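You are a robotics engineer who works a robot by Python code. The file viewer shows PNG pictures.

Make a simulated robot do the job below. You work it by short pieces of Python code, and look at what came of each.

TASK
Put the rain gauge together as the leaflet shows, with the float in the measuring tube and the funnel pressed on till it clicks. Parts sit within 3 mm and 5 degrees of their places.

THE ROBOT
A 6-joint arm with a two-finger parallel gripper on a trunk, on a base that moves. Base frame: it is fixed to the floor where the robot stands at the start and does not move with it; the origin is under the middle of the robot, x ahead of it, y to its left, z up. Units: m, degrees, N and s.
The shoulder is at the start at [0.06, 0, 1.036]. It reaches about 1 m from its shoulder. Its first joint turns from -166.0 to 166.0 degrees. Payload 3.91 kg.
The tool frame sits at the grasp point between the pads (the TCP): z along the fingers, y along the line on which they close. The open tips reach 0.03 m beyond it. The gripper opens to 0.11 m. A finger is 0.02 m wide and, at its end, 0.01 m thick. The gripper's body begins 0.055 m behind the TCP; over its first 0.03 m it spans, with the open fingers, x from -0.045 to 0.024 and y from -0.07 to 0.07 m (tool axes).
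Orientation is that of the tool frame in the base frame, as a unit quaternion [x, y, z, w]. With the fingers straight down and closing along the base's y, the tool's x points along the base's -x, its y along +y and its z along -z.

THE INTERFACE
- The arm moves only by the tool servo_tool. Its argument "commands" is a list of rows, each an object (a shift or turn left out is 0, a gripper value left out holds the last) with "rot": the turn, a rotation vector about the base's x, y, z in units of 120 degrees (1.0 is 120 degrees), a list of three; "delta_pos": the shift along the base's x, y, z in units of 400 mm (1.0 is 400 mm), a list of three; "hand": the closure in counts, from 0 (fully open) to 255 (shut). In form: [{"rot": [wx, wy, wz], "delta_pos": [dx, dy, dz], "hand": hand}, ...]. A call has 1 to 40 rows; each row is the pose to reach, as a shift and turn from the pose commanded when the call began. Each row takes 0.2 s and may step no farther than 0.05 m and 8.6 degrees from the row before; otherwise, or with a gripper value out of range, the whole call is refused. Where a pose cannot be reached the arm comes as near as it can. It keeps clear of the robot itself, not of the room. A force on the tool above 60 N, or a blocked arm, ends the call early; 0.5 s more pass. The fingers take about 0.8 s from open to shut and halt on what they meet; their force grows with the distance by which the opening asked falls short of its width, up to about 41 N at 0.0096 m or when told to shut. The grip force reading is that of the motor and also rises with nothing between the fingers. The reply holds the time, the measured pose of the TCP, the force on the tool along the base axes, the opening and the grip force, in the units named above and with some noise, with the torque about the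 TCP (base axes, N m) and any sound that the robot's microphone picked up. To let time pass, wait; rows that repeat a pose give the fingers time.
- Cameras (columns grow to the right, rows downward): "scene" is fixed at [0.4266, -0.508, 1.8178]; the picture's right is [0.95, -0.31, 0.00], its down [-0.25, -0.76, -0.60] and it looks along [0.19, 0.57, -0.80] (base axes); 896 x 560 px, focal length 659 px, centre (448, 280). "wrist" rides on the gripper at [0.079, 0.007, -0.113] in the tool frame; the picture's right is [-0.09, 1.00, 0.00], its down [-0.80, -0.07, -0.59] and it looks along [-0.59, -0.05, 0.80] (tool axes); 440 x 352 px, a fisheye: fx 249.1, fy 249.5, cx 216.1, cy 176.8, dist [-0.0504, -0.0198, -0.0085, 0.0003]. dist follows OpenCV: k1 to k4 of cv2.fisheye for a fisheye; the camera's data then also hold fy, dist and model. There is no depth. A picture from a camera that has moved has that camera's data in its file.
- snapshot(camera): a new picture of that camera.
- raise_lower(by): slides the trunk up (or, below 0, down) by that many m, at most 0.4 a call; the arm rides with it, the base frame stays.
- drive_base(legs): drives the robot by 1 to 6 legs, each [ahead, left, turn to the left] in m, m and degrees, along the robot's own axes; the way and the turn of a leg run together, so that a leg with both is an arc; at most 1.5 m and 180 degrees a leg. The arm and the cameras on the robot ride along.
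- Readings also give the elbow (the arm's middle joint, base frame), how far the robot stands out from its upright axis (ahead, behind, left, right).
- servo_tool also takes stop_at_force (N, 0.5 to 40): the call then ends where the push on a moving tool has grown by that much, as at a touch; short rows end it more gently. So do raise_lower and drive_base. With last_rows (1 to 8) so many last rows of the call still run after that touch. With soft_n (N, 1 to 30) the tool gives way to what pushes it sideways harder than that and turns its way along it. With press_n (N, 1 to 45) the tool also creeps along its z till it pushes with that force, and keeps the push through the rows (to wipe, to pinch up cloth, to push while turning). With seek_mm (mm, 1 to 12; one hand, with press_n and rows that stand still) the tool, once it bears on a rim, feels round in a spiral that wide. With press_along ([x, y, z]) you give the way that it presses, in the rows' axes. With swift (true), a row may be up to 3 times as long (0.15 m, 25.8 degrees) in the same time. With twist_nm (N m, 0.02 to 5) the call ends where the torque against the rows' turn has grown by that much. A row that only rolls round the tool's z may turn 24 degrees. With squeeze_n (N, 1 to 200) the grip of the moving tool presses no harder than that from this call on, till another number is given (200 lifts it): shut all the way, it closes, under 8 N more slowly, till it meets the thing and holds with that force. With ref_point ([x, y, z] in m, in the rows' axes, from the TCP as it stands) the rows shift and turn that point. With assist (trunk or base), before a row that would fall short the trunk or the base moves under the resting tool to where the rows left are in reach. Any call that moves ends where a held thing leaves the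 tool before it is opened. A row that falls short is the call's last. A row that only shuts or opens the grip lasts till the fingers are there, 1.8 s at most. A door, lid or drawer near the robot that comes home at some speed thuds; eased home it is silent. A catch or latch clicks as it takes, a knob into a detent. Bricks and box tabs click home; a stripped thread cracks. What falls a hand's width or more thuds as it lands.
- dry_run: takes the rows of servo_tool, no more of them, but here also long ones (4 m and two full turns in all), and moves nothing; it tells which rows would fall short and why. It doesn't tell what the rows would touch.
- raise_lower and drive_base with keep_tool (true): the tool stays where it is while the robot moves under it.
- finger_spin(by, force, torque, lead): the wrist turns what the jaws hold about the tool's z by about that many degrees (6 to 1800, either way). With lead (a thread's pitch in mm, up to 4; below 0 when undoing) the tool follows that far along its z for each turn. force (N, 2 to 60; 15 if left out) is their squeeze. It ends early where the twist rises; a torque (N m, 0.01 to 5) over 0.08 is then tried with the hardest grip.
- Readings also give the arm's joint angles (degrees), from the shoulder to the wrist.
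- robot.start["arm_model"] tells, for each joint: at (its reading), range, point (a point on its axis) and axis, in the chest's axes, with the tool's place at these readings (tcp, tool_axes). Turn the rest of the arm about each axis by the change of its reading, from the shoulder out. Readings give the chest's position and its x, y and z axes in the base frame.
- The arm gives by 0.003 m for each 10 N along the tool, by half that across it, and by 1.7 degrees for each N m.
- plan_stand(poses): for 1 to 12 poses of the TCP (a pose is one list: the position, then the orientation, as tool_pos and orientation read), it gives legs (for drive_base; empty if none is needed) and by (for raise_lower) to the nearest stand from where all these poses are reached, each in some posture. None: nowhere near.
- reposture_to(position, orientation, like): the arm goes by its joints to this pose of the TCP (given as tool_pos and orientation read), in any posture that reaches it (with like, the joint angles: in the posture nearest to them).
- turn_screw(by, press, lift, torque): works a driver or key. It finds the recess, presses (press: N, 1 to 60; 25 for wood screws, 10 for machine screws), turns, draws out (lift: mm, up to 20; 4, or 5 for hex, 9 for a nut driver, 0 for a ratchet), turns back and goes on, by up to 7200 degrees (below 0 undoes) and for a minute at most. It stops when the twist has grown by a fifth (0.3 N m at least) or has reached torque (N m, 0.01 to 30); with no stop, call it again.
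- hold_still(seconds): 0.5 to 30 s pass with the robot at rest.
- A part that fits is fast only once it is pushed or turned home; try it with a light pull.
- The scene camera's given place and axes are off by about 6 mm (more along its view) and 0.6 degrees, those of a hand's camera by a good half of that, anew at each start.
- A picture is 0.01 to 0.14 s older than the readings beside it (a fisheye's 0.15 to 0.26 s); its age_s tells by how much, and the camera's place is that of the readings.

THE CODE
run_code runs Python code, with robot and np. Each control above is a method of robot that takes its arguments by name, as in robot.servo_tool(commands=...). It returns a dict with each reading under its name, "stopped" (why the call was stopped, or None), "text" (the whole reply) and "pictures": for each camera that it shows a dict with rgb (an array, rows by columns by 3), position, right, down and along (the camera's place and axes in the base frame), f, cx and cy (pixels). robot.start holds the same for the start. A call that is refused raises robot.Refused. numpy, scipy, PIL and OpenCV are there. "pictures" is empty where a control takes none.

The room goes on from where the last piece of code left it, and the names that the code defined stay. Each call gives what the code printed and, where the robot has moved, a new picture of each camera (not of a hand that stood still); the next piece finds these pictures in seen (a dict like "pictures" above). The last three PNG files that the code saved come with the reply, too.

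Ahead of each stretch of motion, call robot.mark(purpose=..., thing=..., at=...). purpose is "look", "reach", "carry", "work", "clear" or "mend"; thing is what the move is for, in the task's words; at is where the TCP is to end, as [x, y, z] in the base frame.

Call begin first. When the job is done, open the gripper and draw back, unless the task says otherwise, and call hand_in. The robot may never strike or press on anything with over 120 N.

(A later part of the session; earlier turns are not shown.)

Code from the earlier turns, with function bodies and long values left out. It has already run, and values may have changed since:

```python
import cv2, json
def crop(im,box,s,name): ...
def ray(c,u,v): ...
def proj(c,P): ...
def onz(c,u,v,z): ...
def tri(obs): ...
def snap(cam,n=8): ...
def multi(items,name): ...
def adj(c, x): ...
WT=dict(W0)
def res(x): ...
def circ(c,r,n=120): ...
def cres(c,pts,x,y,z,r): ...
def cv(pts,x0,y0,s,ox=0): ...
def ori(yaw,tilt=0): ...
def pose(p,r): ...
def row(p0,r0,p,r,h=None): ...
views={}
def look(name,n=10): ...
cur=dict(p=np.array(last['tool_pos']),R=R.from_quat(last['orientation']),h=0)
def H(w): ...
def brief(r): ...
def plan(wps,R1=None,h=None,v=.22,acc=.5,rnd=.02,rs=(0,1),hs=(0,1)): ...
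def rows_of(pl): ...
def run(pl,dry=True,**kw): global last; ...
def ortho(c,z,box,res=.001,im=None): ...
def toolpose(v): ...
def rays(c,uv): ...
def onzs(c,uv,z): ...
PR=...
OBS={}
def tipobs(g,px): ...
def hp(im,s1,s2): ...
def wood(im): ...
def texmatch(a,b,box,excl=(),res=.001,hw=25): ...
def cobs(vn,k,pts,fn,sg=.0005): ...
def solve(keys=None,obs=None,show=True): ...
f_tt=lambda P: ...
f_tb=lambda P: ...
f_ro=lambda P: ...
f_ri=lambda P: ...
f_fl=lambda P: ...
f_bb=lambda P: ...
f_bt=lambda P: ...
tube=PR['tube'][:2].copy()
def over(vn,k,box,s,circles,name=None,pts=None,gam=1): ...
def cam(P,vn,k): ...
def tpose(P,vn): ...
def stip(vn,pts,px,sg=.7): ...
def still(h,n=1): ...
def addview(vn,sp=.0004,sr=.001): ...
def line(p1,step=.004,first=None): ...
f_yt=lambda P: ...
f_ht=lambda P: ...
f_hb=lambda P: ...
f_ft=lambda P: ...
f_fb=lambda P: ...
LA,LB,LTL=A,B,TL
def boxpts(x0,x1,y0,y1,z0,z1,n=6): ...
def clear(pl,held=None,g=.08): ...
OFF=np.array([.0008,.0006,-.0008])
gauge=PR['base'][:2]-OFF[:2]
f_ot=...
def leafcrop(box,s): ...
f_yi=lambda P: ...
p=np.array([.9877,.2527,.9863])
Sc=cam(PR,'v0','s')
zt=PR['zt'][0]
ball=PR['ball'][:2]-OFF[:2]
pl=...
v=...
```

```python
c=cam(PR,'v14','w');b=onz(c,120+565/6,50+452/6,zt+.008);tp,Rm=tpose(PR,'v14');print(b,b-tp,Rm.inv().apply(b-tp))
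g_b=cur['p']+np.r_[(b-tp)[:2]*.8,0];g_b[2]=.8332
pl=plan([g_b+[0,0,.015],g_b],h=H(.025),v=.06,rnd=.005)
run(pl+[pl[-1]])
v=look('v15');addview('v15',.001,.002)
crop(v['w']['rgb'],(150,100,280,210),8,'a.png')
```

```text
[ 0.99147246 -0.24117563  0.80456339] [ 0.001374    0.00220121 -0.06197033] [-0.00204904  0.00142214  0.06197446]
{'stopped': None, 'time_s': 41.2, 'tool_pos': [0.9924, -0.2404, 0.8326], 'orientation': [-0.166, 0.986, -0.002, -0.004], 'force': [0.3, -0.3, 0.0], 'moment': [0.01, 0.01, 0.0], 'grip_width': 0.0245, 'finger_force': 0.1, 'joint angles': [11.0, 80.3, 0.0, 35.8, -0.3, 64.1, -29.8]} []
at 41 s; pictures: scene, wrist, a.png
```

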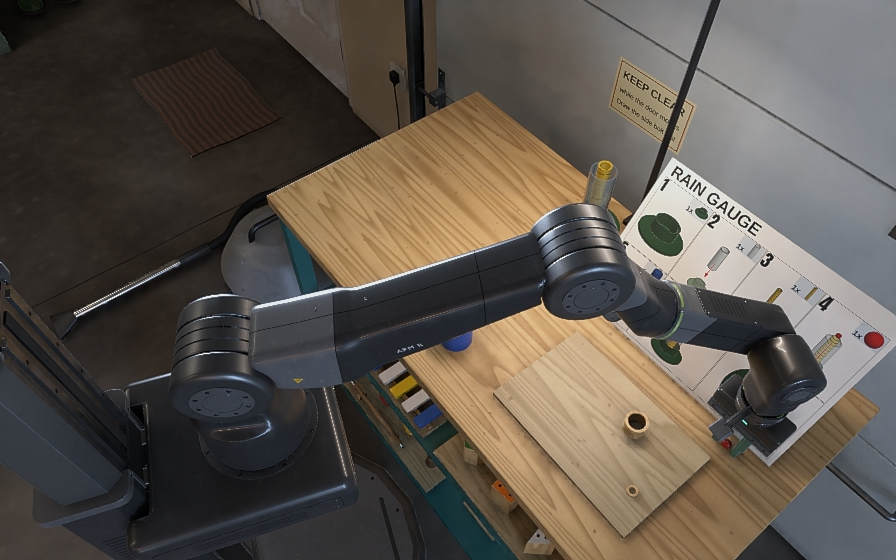

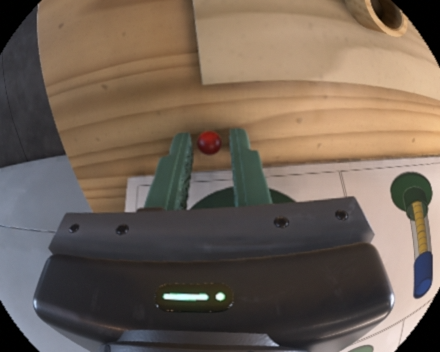

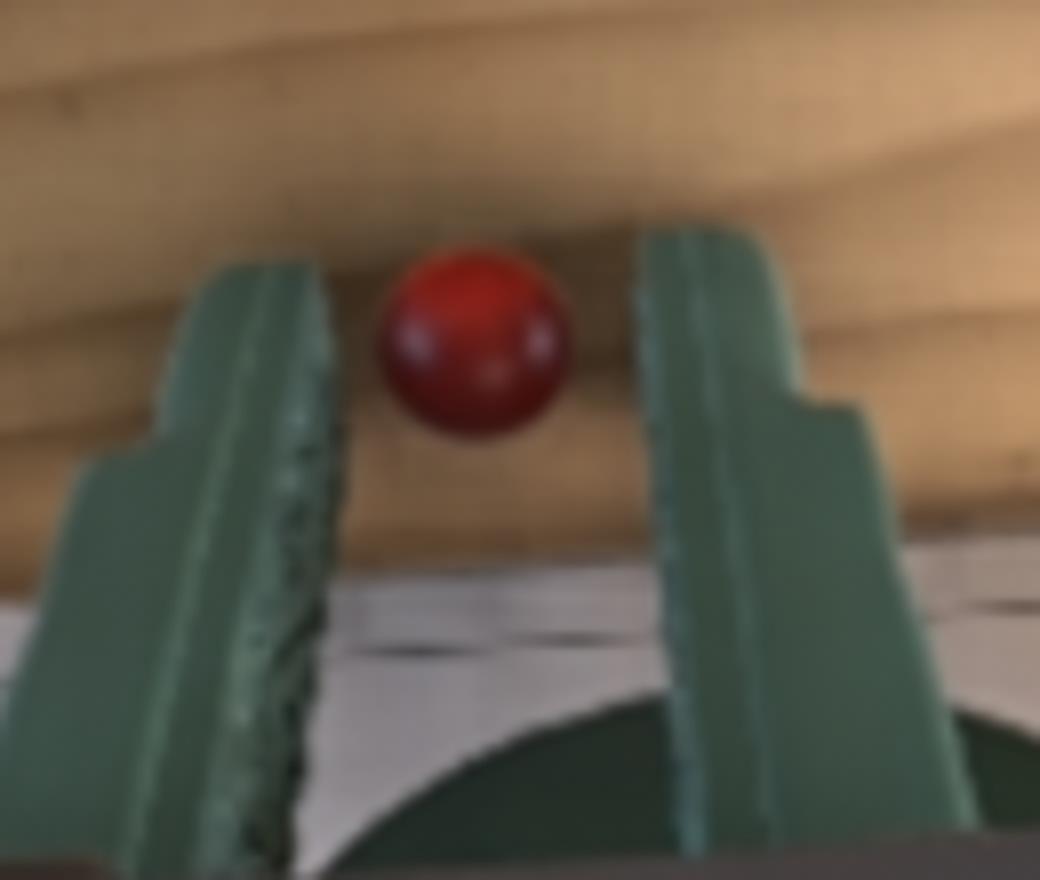

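```python
run(still(255,2),dry=False,squeeze_n=7.5)
v=look('v16');addview('v16',.001,.002)
crop(v['w']['rgb'],(150,100,280,210),8,'a.png')
def blob(im,box,f):
    x0,y0,x1,y1=box;c=cv2.resize(im[y0:y1,x0:x1].astype(np.float32),None,fx=8,fy=8,interpolation=cv2.INTER_CUBIC);m=f(c).astype(np.uint8)
    cs,_=cv2.findContours(m,cv2.RETR_EXTERNAL,cv2.CHAIN_APPROX_NONE);k=max(cs,key=cv2.contourArea);(u,w),(a,b_),an=cv2.fitEllipse(cv2.convexHull(k))
    return np.array([x0+(u+.5)/8,y0+(w+.5)/8]),a/8,b_/8,(k[:,0]+.5)/8+[x0,y0]
red=lambda c:c[...,0]>1.9*c[...,1]
for k in('v14','v15','v16'):
    u,a,b_,_=blob(views[k]['w']['rgb'],(190,105,235,165),red);tp,Rm=tpose(PR,k);b=onz(cam(PR,k,'w'),*u,zt+.008);print(k,u,a,b_,b,tp,Rm.inv().apply(b-tp))
```

```text
{'stopped': None, 'time_s': 42.8, 'tool_pos': [0.9925, -0.2402, 0.8329], 'orientation': [-0.167, 0.986, -0.002, -0.001], 'force': [-0.2, 0.0, 0.5], 'moment': [0.0, 0.0, 0.02], 'grip_width': 0.0147, 'finger_force': 10.3, 'joint angles': [11.0, 80.2, 0.0, 36.1, -0.3, 63.6, -29.8]} []
v14 [214.06149292 125.10837364] 20.145557403564453 21.04322624206543 [ 0.99130617 -0.24129964  0.80456339] [ 0.99009846 -0.24337685  0.86653372] [-0.0018515   0.00135884  0.06197435]
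v15 [209.40233994 142.66082382] 23.41962242126465 23.883026123046875 [ 0.98999614 -0.24295199  0.80456339] [ 0.99181528 -0.24138994  0.83113864] [ 0.00206583 -0.00082614  0.02659028]
v16 [210.29033089 143.5800972 ] 23.319730758666992 24.205148696899414 [ 0.99205698 -0.24038042  0.80456339] [ 0.99216284 -0.2397457   0.83317995] [ 0.00025668 -0.00048665  0.0286185 ]
at 43 s; pictures: scene, wrist, a.png
```

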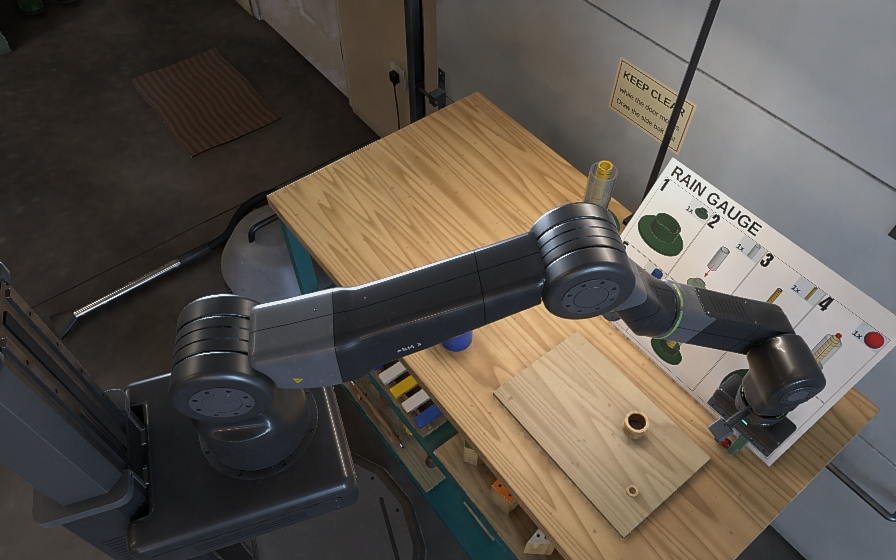

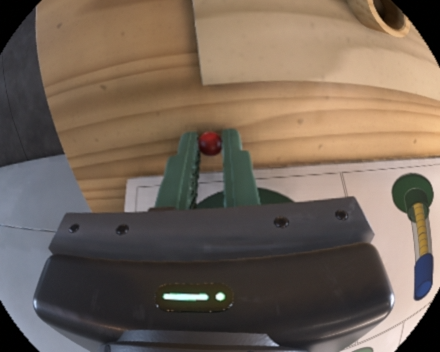

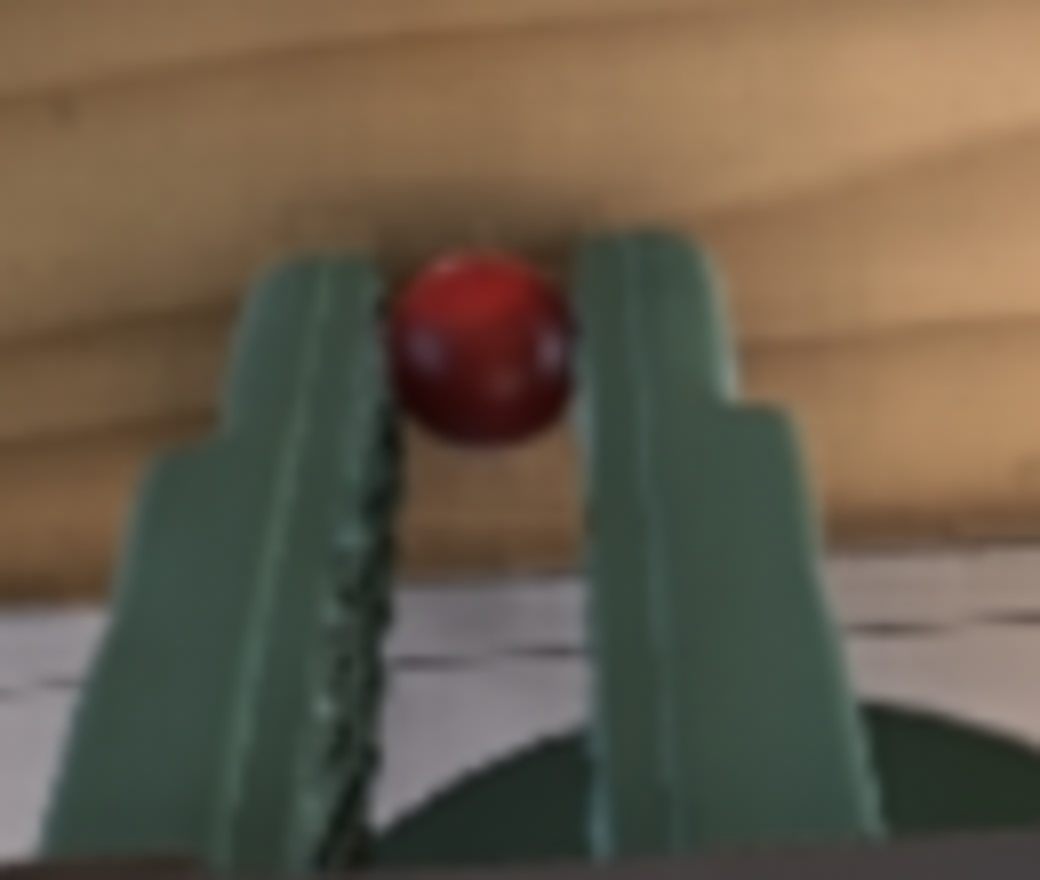

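```python
gauge=np.array([.9877,.2525])
pl=plan([g_b+[-.012,-.002,.085],[.885,.15,1.04],[*gauge,1.045],[*gauge,1.016]],v=.2,acc=.35,rnd=.018)
if clear(pl[2:],g=.016)>.02:
    robot.mark(purpose='carry',thing='float into the measuring tube',at=[*map(float,gauge),1.003])
    run(pl+[pl[-1]]*3)
    v=look('v17');addview('v17',.001,.002);print(cur['p'],toolpose(v)[0],(toolpose(v)[1]*ori(19).inv()).as_rotvec(degrees=True))
    OBS.pop('w11_yi');OBS.pop('s11_yi');PR['yin']=np.array([.988,.2527,.171,.0132])
    over('v17','w',(160,70,270,170),10,[f(PR) for f in(f_ot,f_yi)],'a.png',gam=.8)
    over('v17','s',(570,125,650,215),12,[f(PR) for f in(f_ot,f_yi)],'b.png',gam=.8);
```

```text
leaflet clearance 0.042 row 14 of 18
{'stopped': None, 'time_s': 48.1, 'tool_pos': [0.988, 0.2525, 1.0159], 'orientation': [-0.167, 0.986, -0.001, -0.001], 'force': [-0.1, 0.2, 0.0], 'moment': [0.02, 0.0, 0.02], 'grip_width': 0.0147, 'finger_force': 10.0, 'joint angles': [-27.9, 70.9, 0.0, 25.0, 0.0, 84.1, 9.0]} []
[0.9877 0.2525 1.016 ] [0.98795962 0.25330497 1.01545383] [-0.04640258  0.02293151 -0.11438142]
at 48 s; pictures: scene, wrist, a.png, b.png
```

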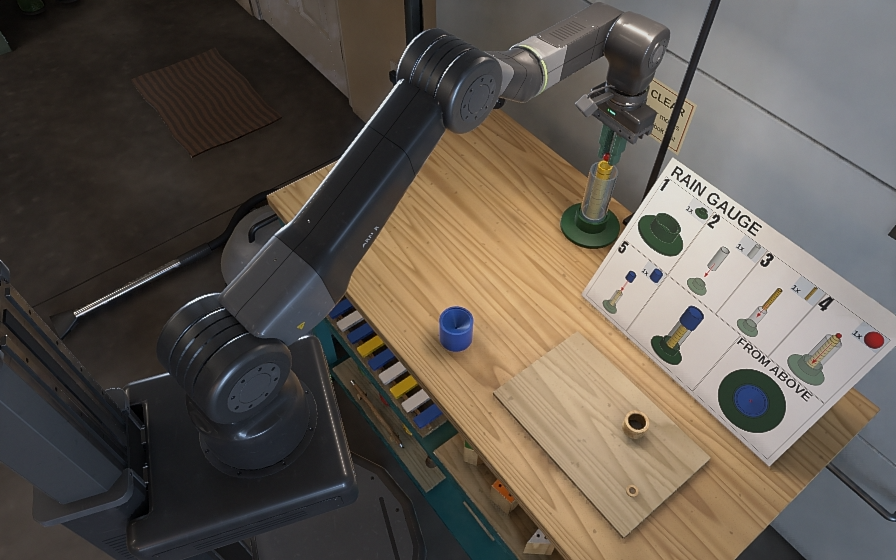

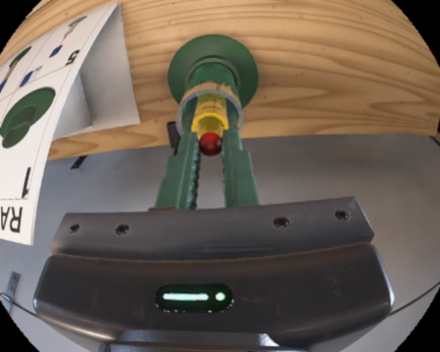

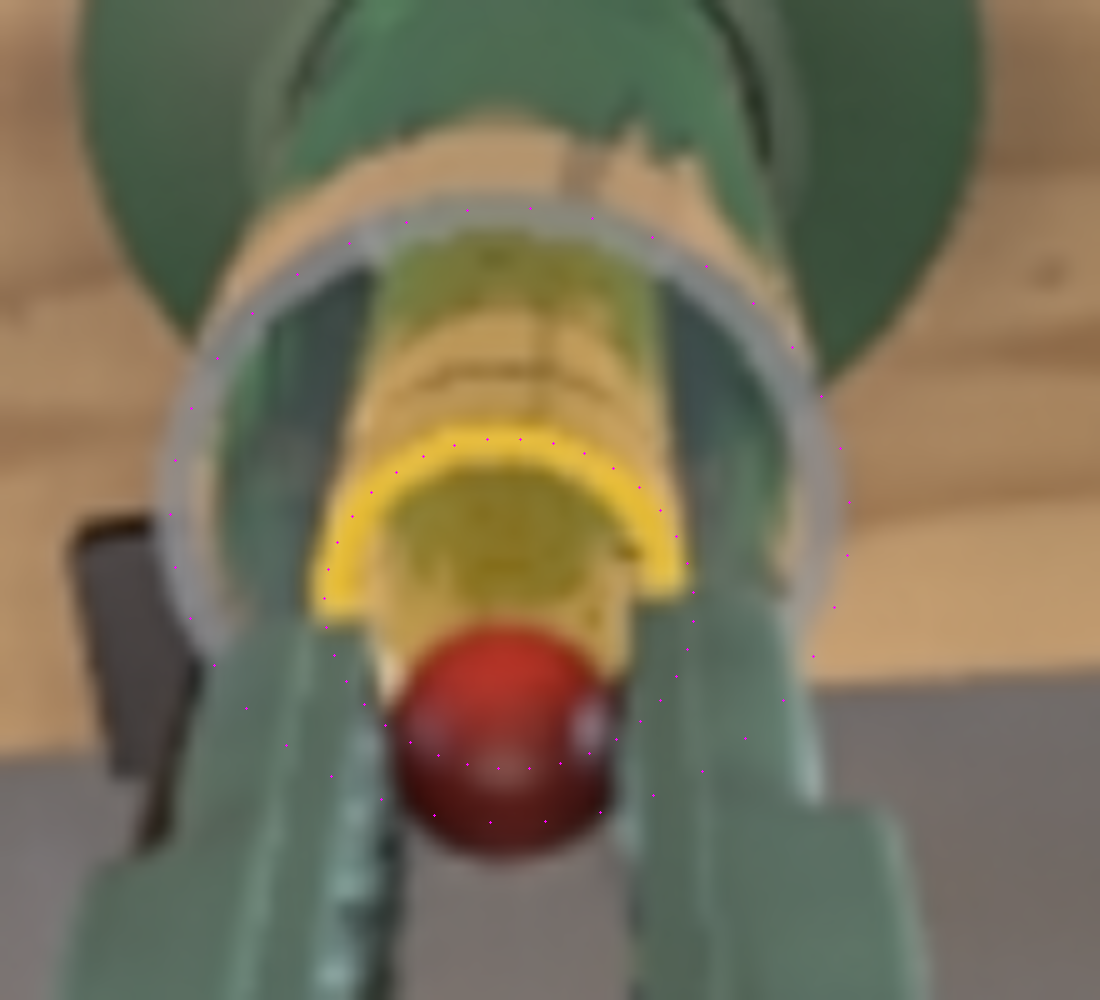

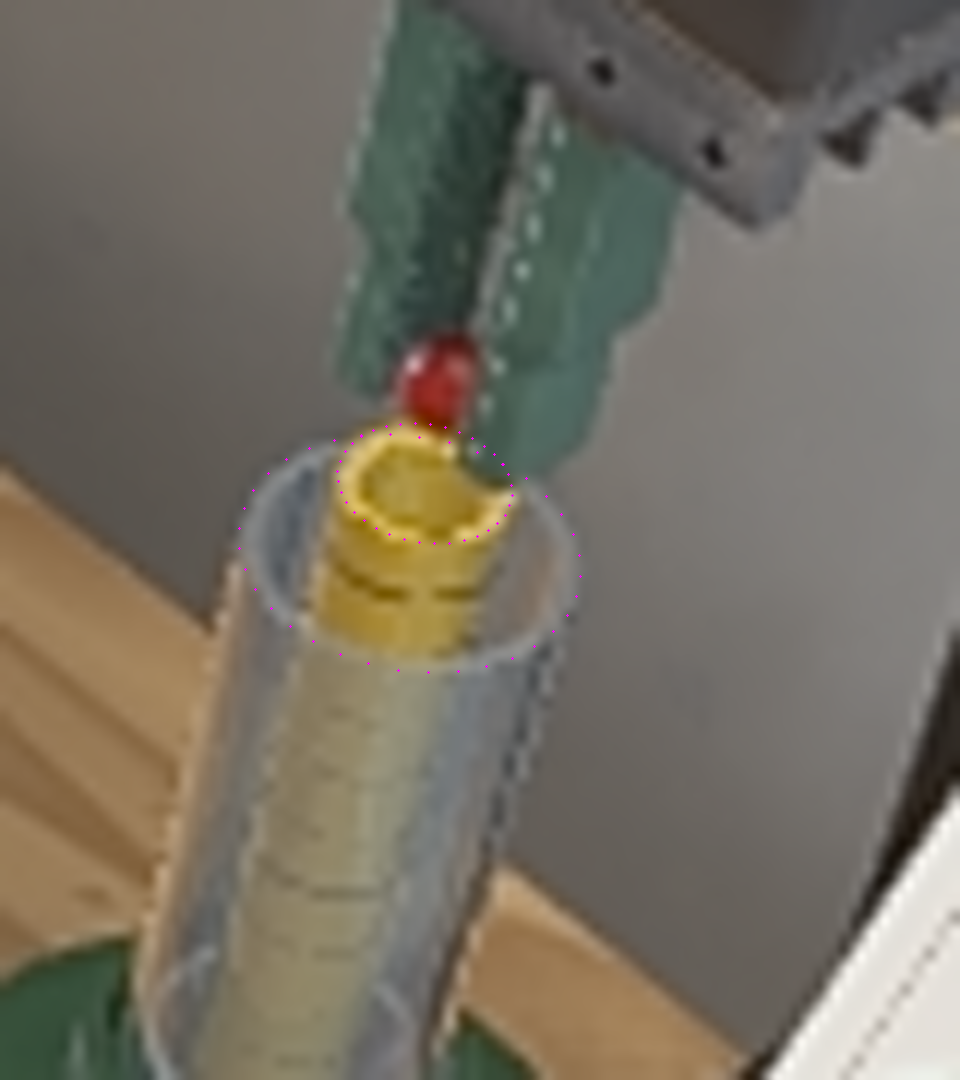

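```python
OBS['w17_yi']=cobs('v17','w',cv([(505,422),(312,600),(688,575),(365,485),(640,475),(430,438),(580,436)],160,70,10),f_yi,.0003)
OBS['w17_ot']=cobs('v17','w',cv([(500,193),(157,505),(843,500),(260,285),(745,282),(178,630),(828,600)],160,70,10),f_ot,.0003)
OBS['w13_yi']=cobs('v13','w',cv([(1127,717),(976,848),(1279,848),(1128,979),(1020,755),(1235,755),(1235,941),(1020,941)],160,30,7,770),f_yi,.0003)
OBS['w13_ot']=cobs('v13','w',cv([(1127,519),(1130,1005),(985,555),(890,640),(1265,555),(1360,640),(980,965),(1290,960)],160,30,7,770),f_ot,.0003)
OBS['s17_yi']=cobs('v17','s',cv([(410,424),(337,478),(430,544),(517,497),(365,522),(490,530)],570,125,12),f_yi,.0006)
for it in range(2):
    for k in('13','17'):
        OBS['tex'+k]=texmatch(('v0','s'),('v'+k,'w'),(.75,1.1,-.2,.7),[(*tube,.032,.145),(*PR['base'][:2],.04,.2)])
        OBS['tex4_'+k]=texmatch(('v4','w'),('v'+k,'w'),(.75,1.1,-.2,.7),[(*tube,.032,.145),(*PR['base'][:2],.04,.2)])
    solve(show=False)
for k in('xw','zt','base','out','yin','d_v13','d_v17'):print(k,PR[k].round(4))
u=blob(v['w']['rgb'],(190,125,235,165),red)[0];wt=adj(WT,PR['xw']);bt_=onz(wt,*u,.028);tp,Rm=tpose(PR,'v17');bw=tp+Rm.apply(bt_);dl=PR['yin'][:2]-bw[:2];print(u,bt_,bw,dl,(proj(cam(PR,'v17','s'),bw)-[570,125])*12)
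if np.linalg.norm(dl)<.003:
    p=np.r_[cur['p'][:2]+dl,1.0035];pl=plan([p],v=.04)
    run(pl+[pl[-1]]*2)
    v=look('v18');addview('v18',.001,.002);print(cur['p'],toolpose(v)[0])
    over('v18','w',(160,80,270,180),10,[f(PR) for f in(f_ot,f_yi)],'a.png',gam=.8)
    over('v18','s',(570,125,650,215),12,[f(PR) for f in(f_ot,f_yi)],'b.png',gam=.8);
```

```text
('v0', 's') ('v13', 'w') 43 patches
('v4', 'w') ('v13', 'w') 40 patches
('v0', 's') ('v17', 'w') 76 patches
('v4', 'w') ('v17', 'w') 62 patches
('v0', 's') ('v13', 'w') 40 patches
('v4', 'w') ('v13', 'w') 38 patches
('v0', 's') ('v17', 'w') 81 patches
('v4', 'w') ('v17', 'w') 64 patches
xw [ 0.0041  0.0011  0.0009  0.0028 -0.0033 -0.0038]
zt [0.7968]
base [0.9884 0.2527 0.0441 0.033  0.0265 0.0172 0.0589 0.0097]
out [0.9881 0.2523 0.1568 0.0261]
yin [0.9879 0.2528 0.1708 0.0133]
d_v13 [ 0.0003 -0.0001 -0.0003 -0.0004  0.0005  0.0007]
d_v17 [ 0.0011  0.0008 -0.001   0.0002  0.0004  0.0007]
[210.60961914 143.84567642] [ 0.00032673 -0.00026284  0.028     ] [0.98878641 0.25378324 0.9864449 ] [-0.00090964 -0.00099453] [[450.96566427 385.78101839]]
{'stopped': None, 'time_s': 49.0, 'tool_pos': [0.9867, 0.2505, 1.0031], 'orientation': [-0.165, 0.986, -0.001, -0.001], 'force': [0.4, -0.3, 0.1], 'moment': [0.0, -0.04, -0.02], 'grip_width': 0.0147, 'finger_force': 10.2, 'joint angles': [-27.9, 71.2, 0.0, 26.4, 0.0, 82.4, 8.9]} []
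[0.98679036 0.25150547 1.0035    ] [0.98741129 0.25080819 1.00220489]
at 49 s; pictures: scene, wrist, a.png, b.png
```

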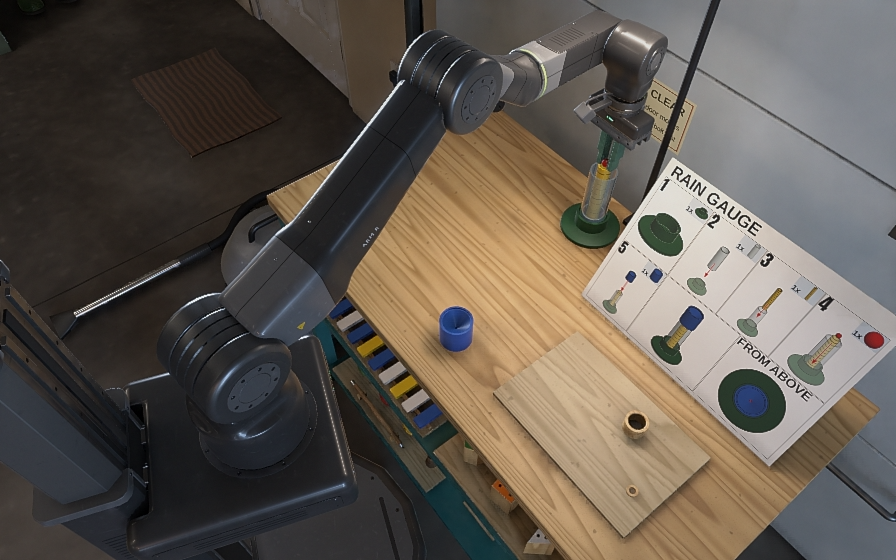

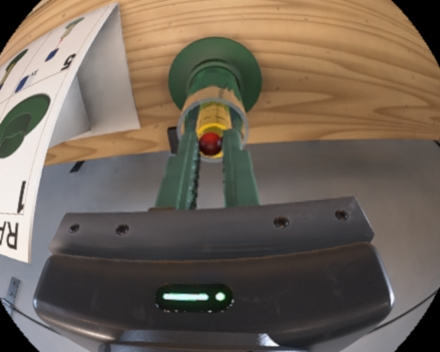

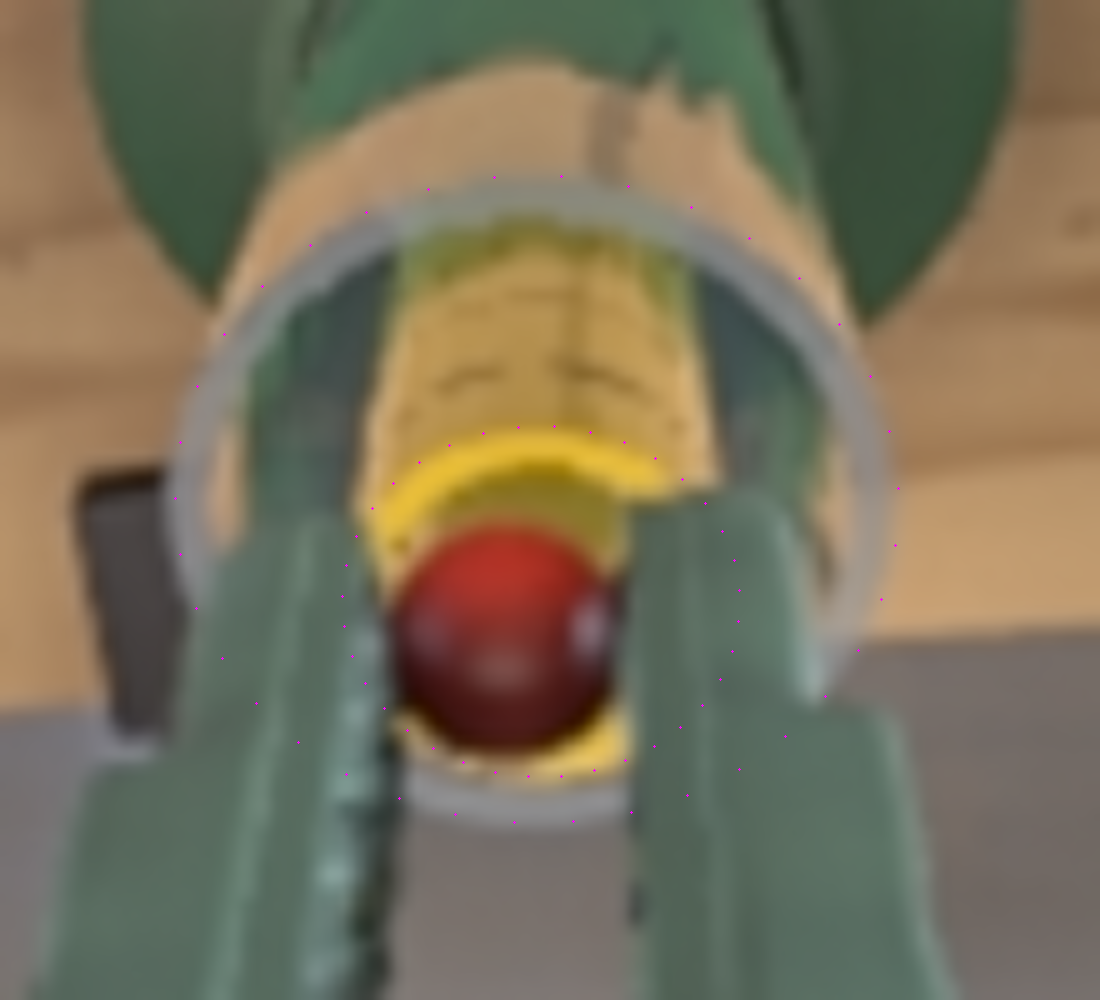

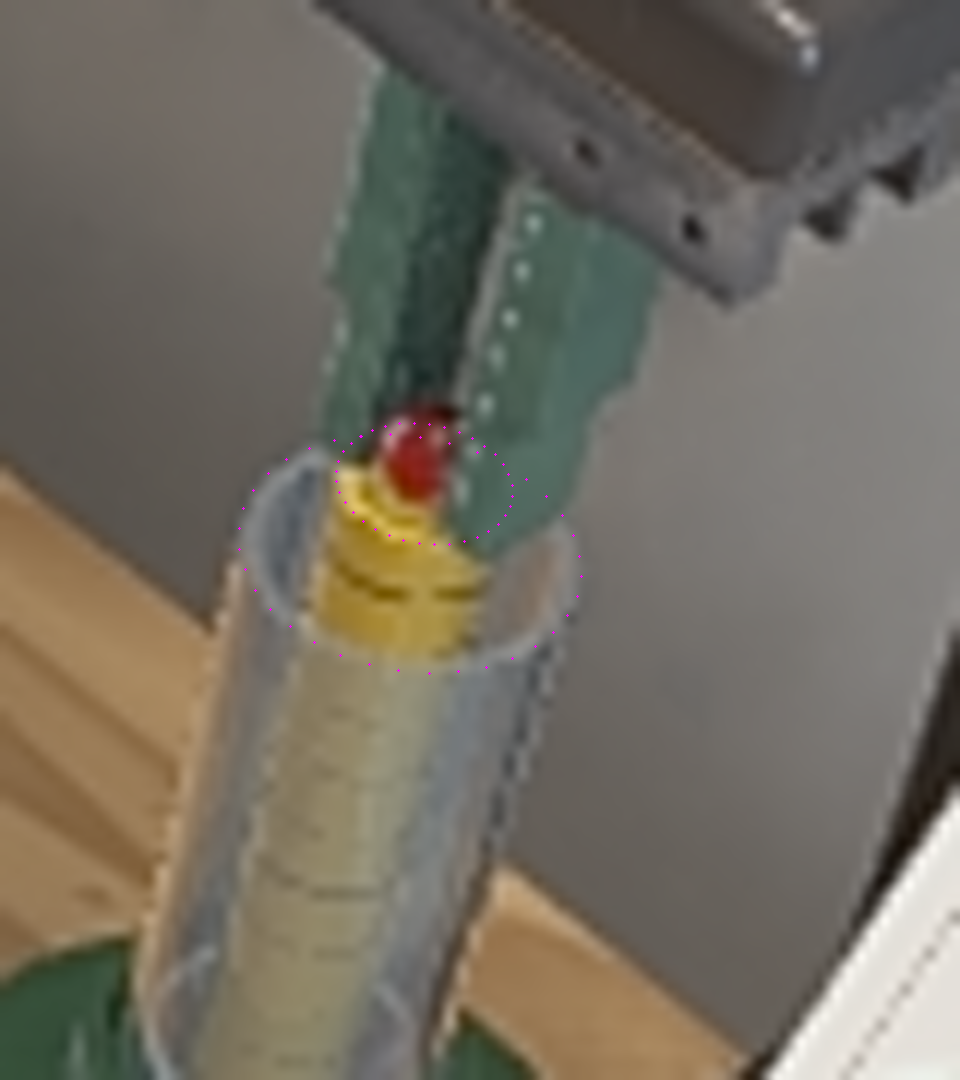

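```python
robot.mark(purpose='clear',thing='float',at=[*map(float,gauge),1.04])
p=cur['p']+[0,.0007,-.0003]
r=run([(p,cur['R'],None),(p,cur['R'],H(.0205)),(p,cur['R'],None)],dry=False);print(r['text'])
v=look('v19');addview('v19',.001,.002)
multi([(v['w']['rgb'],(160,30,270,185),7)]+[(views[k]['s']['rgb'],(575,140,630,240),10) for k in('v18','v19')],'a.png')
```

```text
{'stopped': None, 'time_s': 50.1, 'tool_pos': [0.9854, 0.2529, 1.0026], 'orientation': [-0.165, 0.986, -0.002, -0.001], 'force': [0.1, 0.5, 0.2], 'moment': [0.0, 0.02, 0.01], 'grip_width': 0.0204, 'finger_force': 0.0, 'joint angles': [-27.9, 71.3, 0.0, 26.3, -0.1, 82.5, 9.0]} ['heard: thud']
time_s: 50.1
tool_pos: [0.9854, 0.2529, 1.0026]
orientation: [-0.165, 0.986, -0.002, -0.001]
force: [0.1, 0.5, 0.2]
mean force: [0.04, 0.44, 0.02]
moment: [0.0, 0.02, 0.01]
grip_width: 0.0204
finger_force: 0.0
joint angles: [-27.9, 71.3, 0.0, 26.3, -0.1, 82.5, 9.0]
elbow: [0.6449, 0.146, 1.3082]
joints allow a turn about the tool's z of: [160.0, -180.0]
trunk travel left (down, up): [-0.536, 0.004]
robot x, y, heading: [0.2403, -0.043, 0.0]
stands out: [0.796, 0.28, 0.398, 0.28]
chest position: [0.2417, -0.039, 1.1205]
chest axes: [[1.0, 0.0015, -0.002], [-0.0015, 1.0, -0.0012], [0.002, 0.0012, 1.0]]
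heard: thud
at 50 s; pictures: scene, wrist, a.png
```

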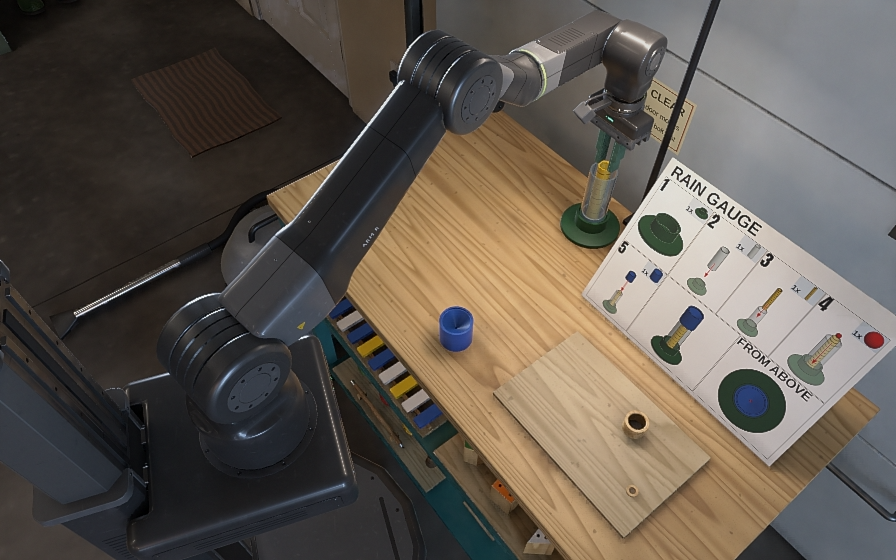

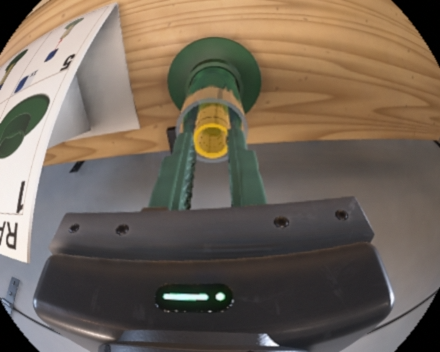

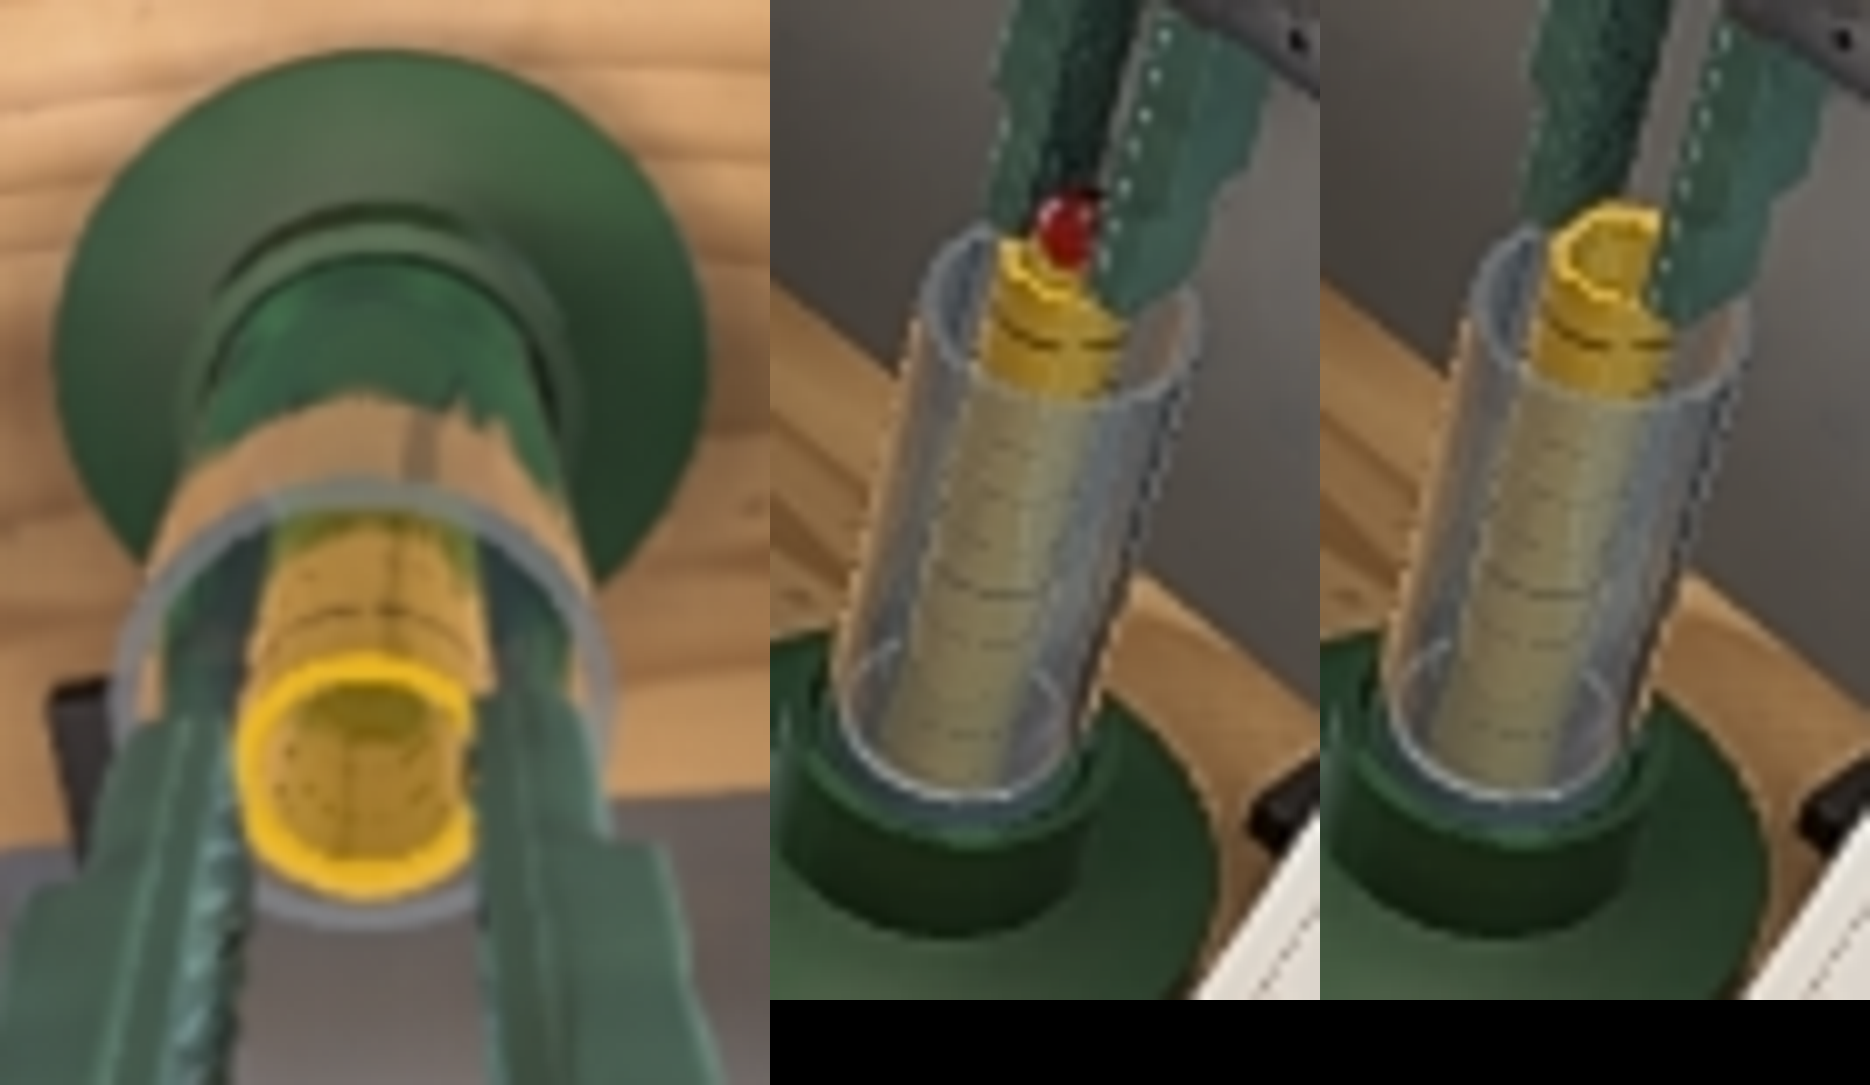

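```python
fun=PR['fun'][:2]-OFF[:2]
pl=plan([cur['p']+[-.003,-.001,.04],[fun[0]+.01,fun[1]+.005,.95],[*fun,.905]],ori(19),H(.085),rnd=.016,hs=(.15,.8))
if clear(pl,g=.05)>.02:
    robot.mark(purpose='reach',thing='funnel',at=[*map(float,fun),.85])
    run(pl+[pl[-1]]*2)
    v=look('v20');addview('v20',.001,.002);print(cur['p'],toolpose(v)[0],(toolpose(v)[1]*ori(19).inv()).as_rotvec(degrees=True))
    over('v20','w',(130,50,300,200),7,[f(PR) for f in(f_ft,f_fb)],'a.png')
    multi([(v['s']['rgb'],(420,240,510,360),8),(v['s']['rgb'],(550,135,640,255),8)],'b.png')
    def redness(im): return im[...,0]/(im[...,1]+8)
    d=redness(views['v19']['w']['rgb'])-redness(views['v18']['w']['rgb']);d2=redness(views['v19']['s']['rgb'])-redness(views['v18']['s']['rgb'])
    multi([(np.dstack([128+d*600]*3),(160,30,270,185),6),(np.dstack([128+d2*600]*3),(550,135,640,255),7)],'c.png')
```

```text
leaflet clearance 0.045 row 0 of 13
{'stopped': None, 'time_s': 54.0, 'tool_pos': [0.6443, 0.0873, 0.9055], 'orientation': [-0.167, 0.986, -0.003, -0.001], 'force': [-0.4, -0.4, 0.2], 'moment': [0.02, -0.01, -0.01], 'grip_width': 0.0846, 'finger_force': 0.0, 'joint angles': [-30.5, 44.8, 0.0, 112.5, -0.6, 22.8, 12.1]} []
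[0.64402813 0.08809533 0.905     ] [0.64459705 0.08765796 0.90402107] [-0.32415405 -0.02162749  0.03657196]
at 54 s; pictures: scene, wrist, a.png, b.png, c.png
```

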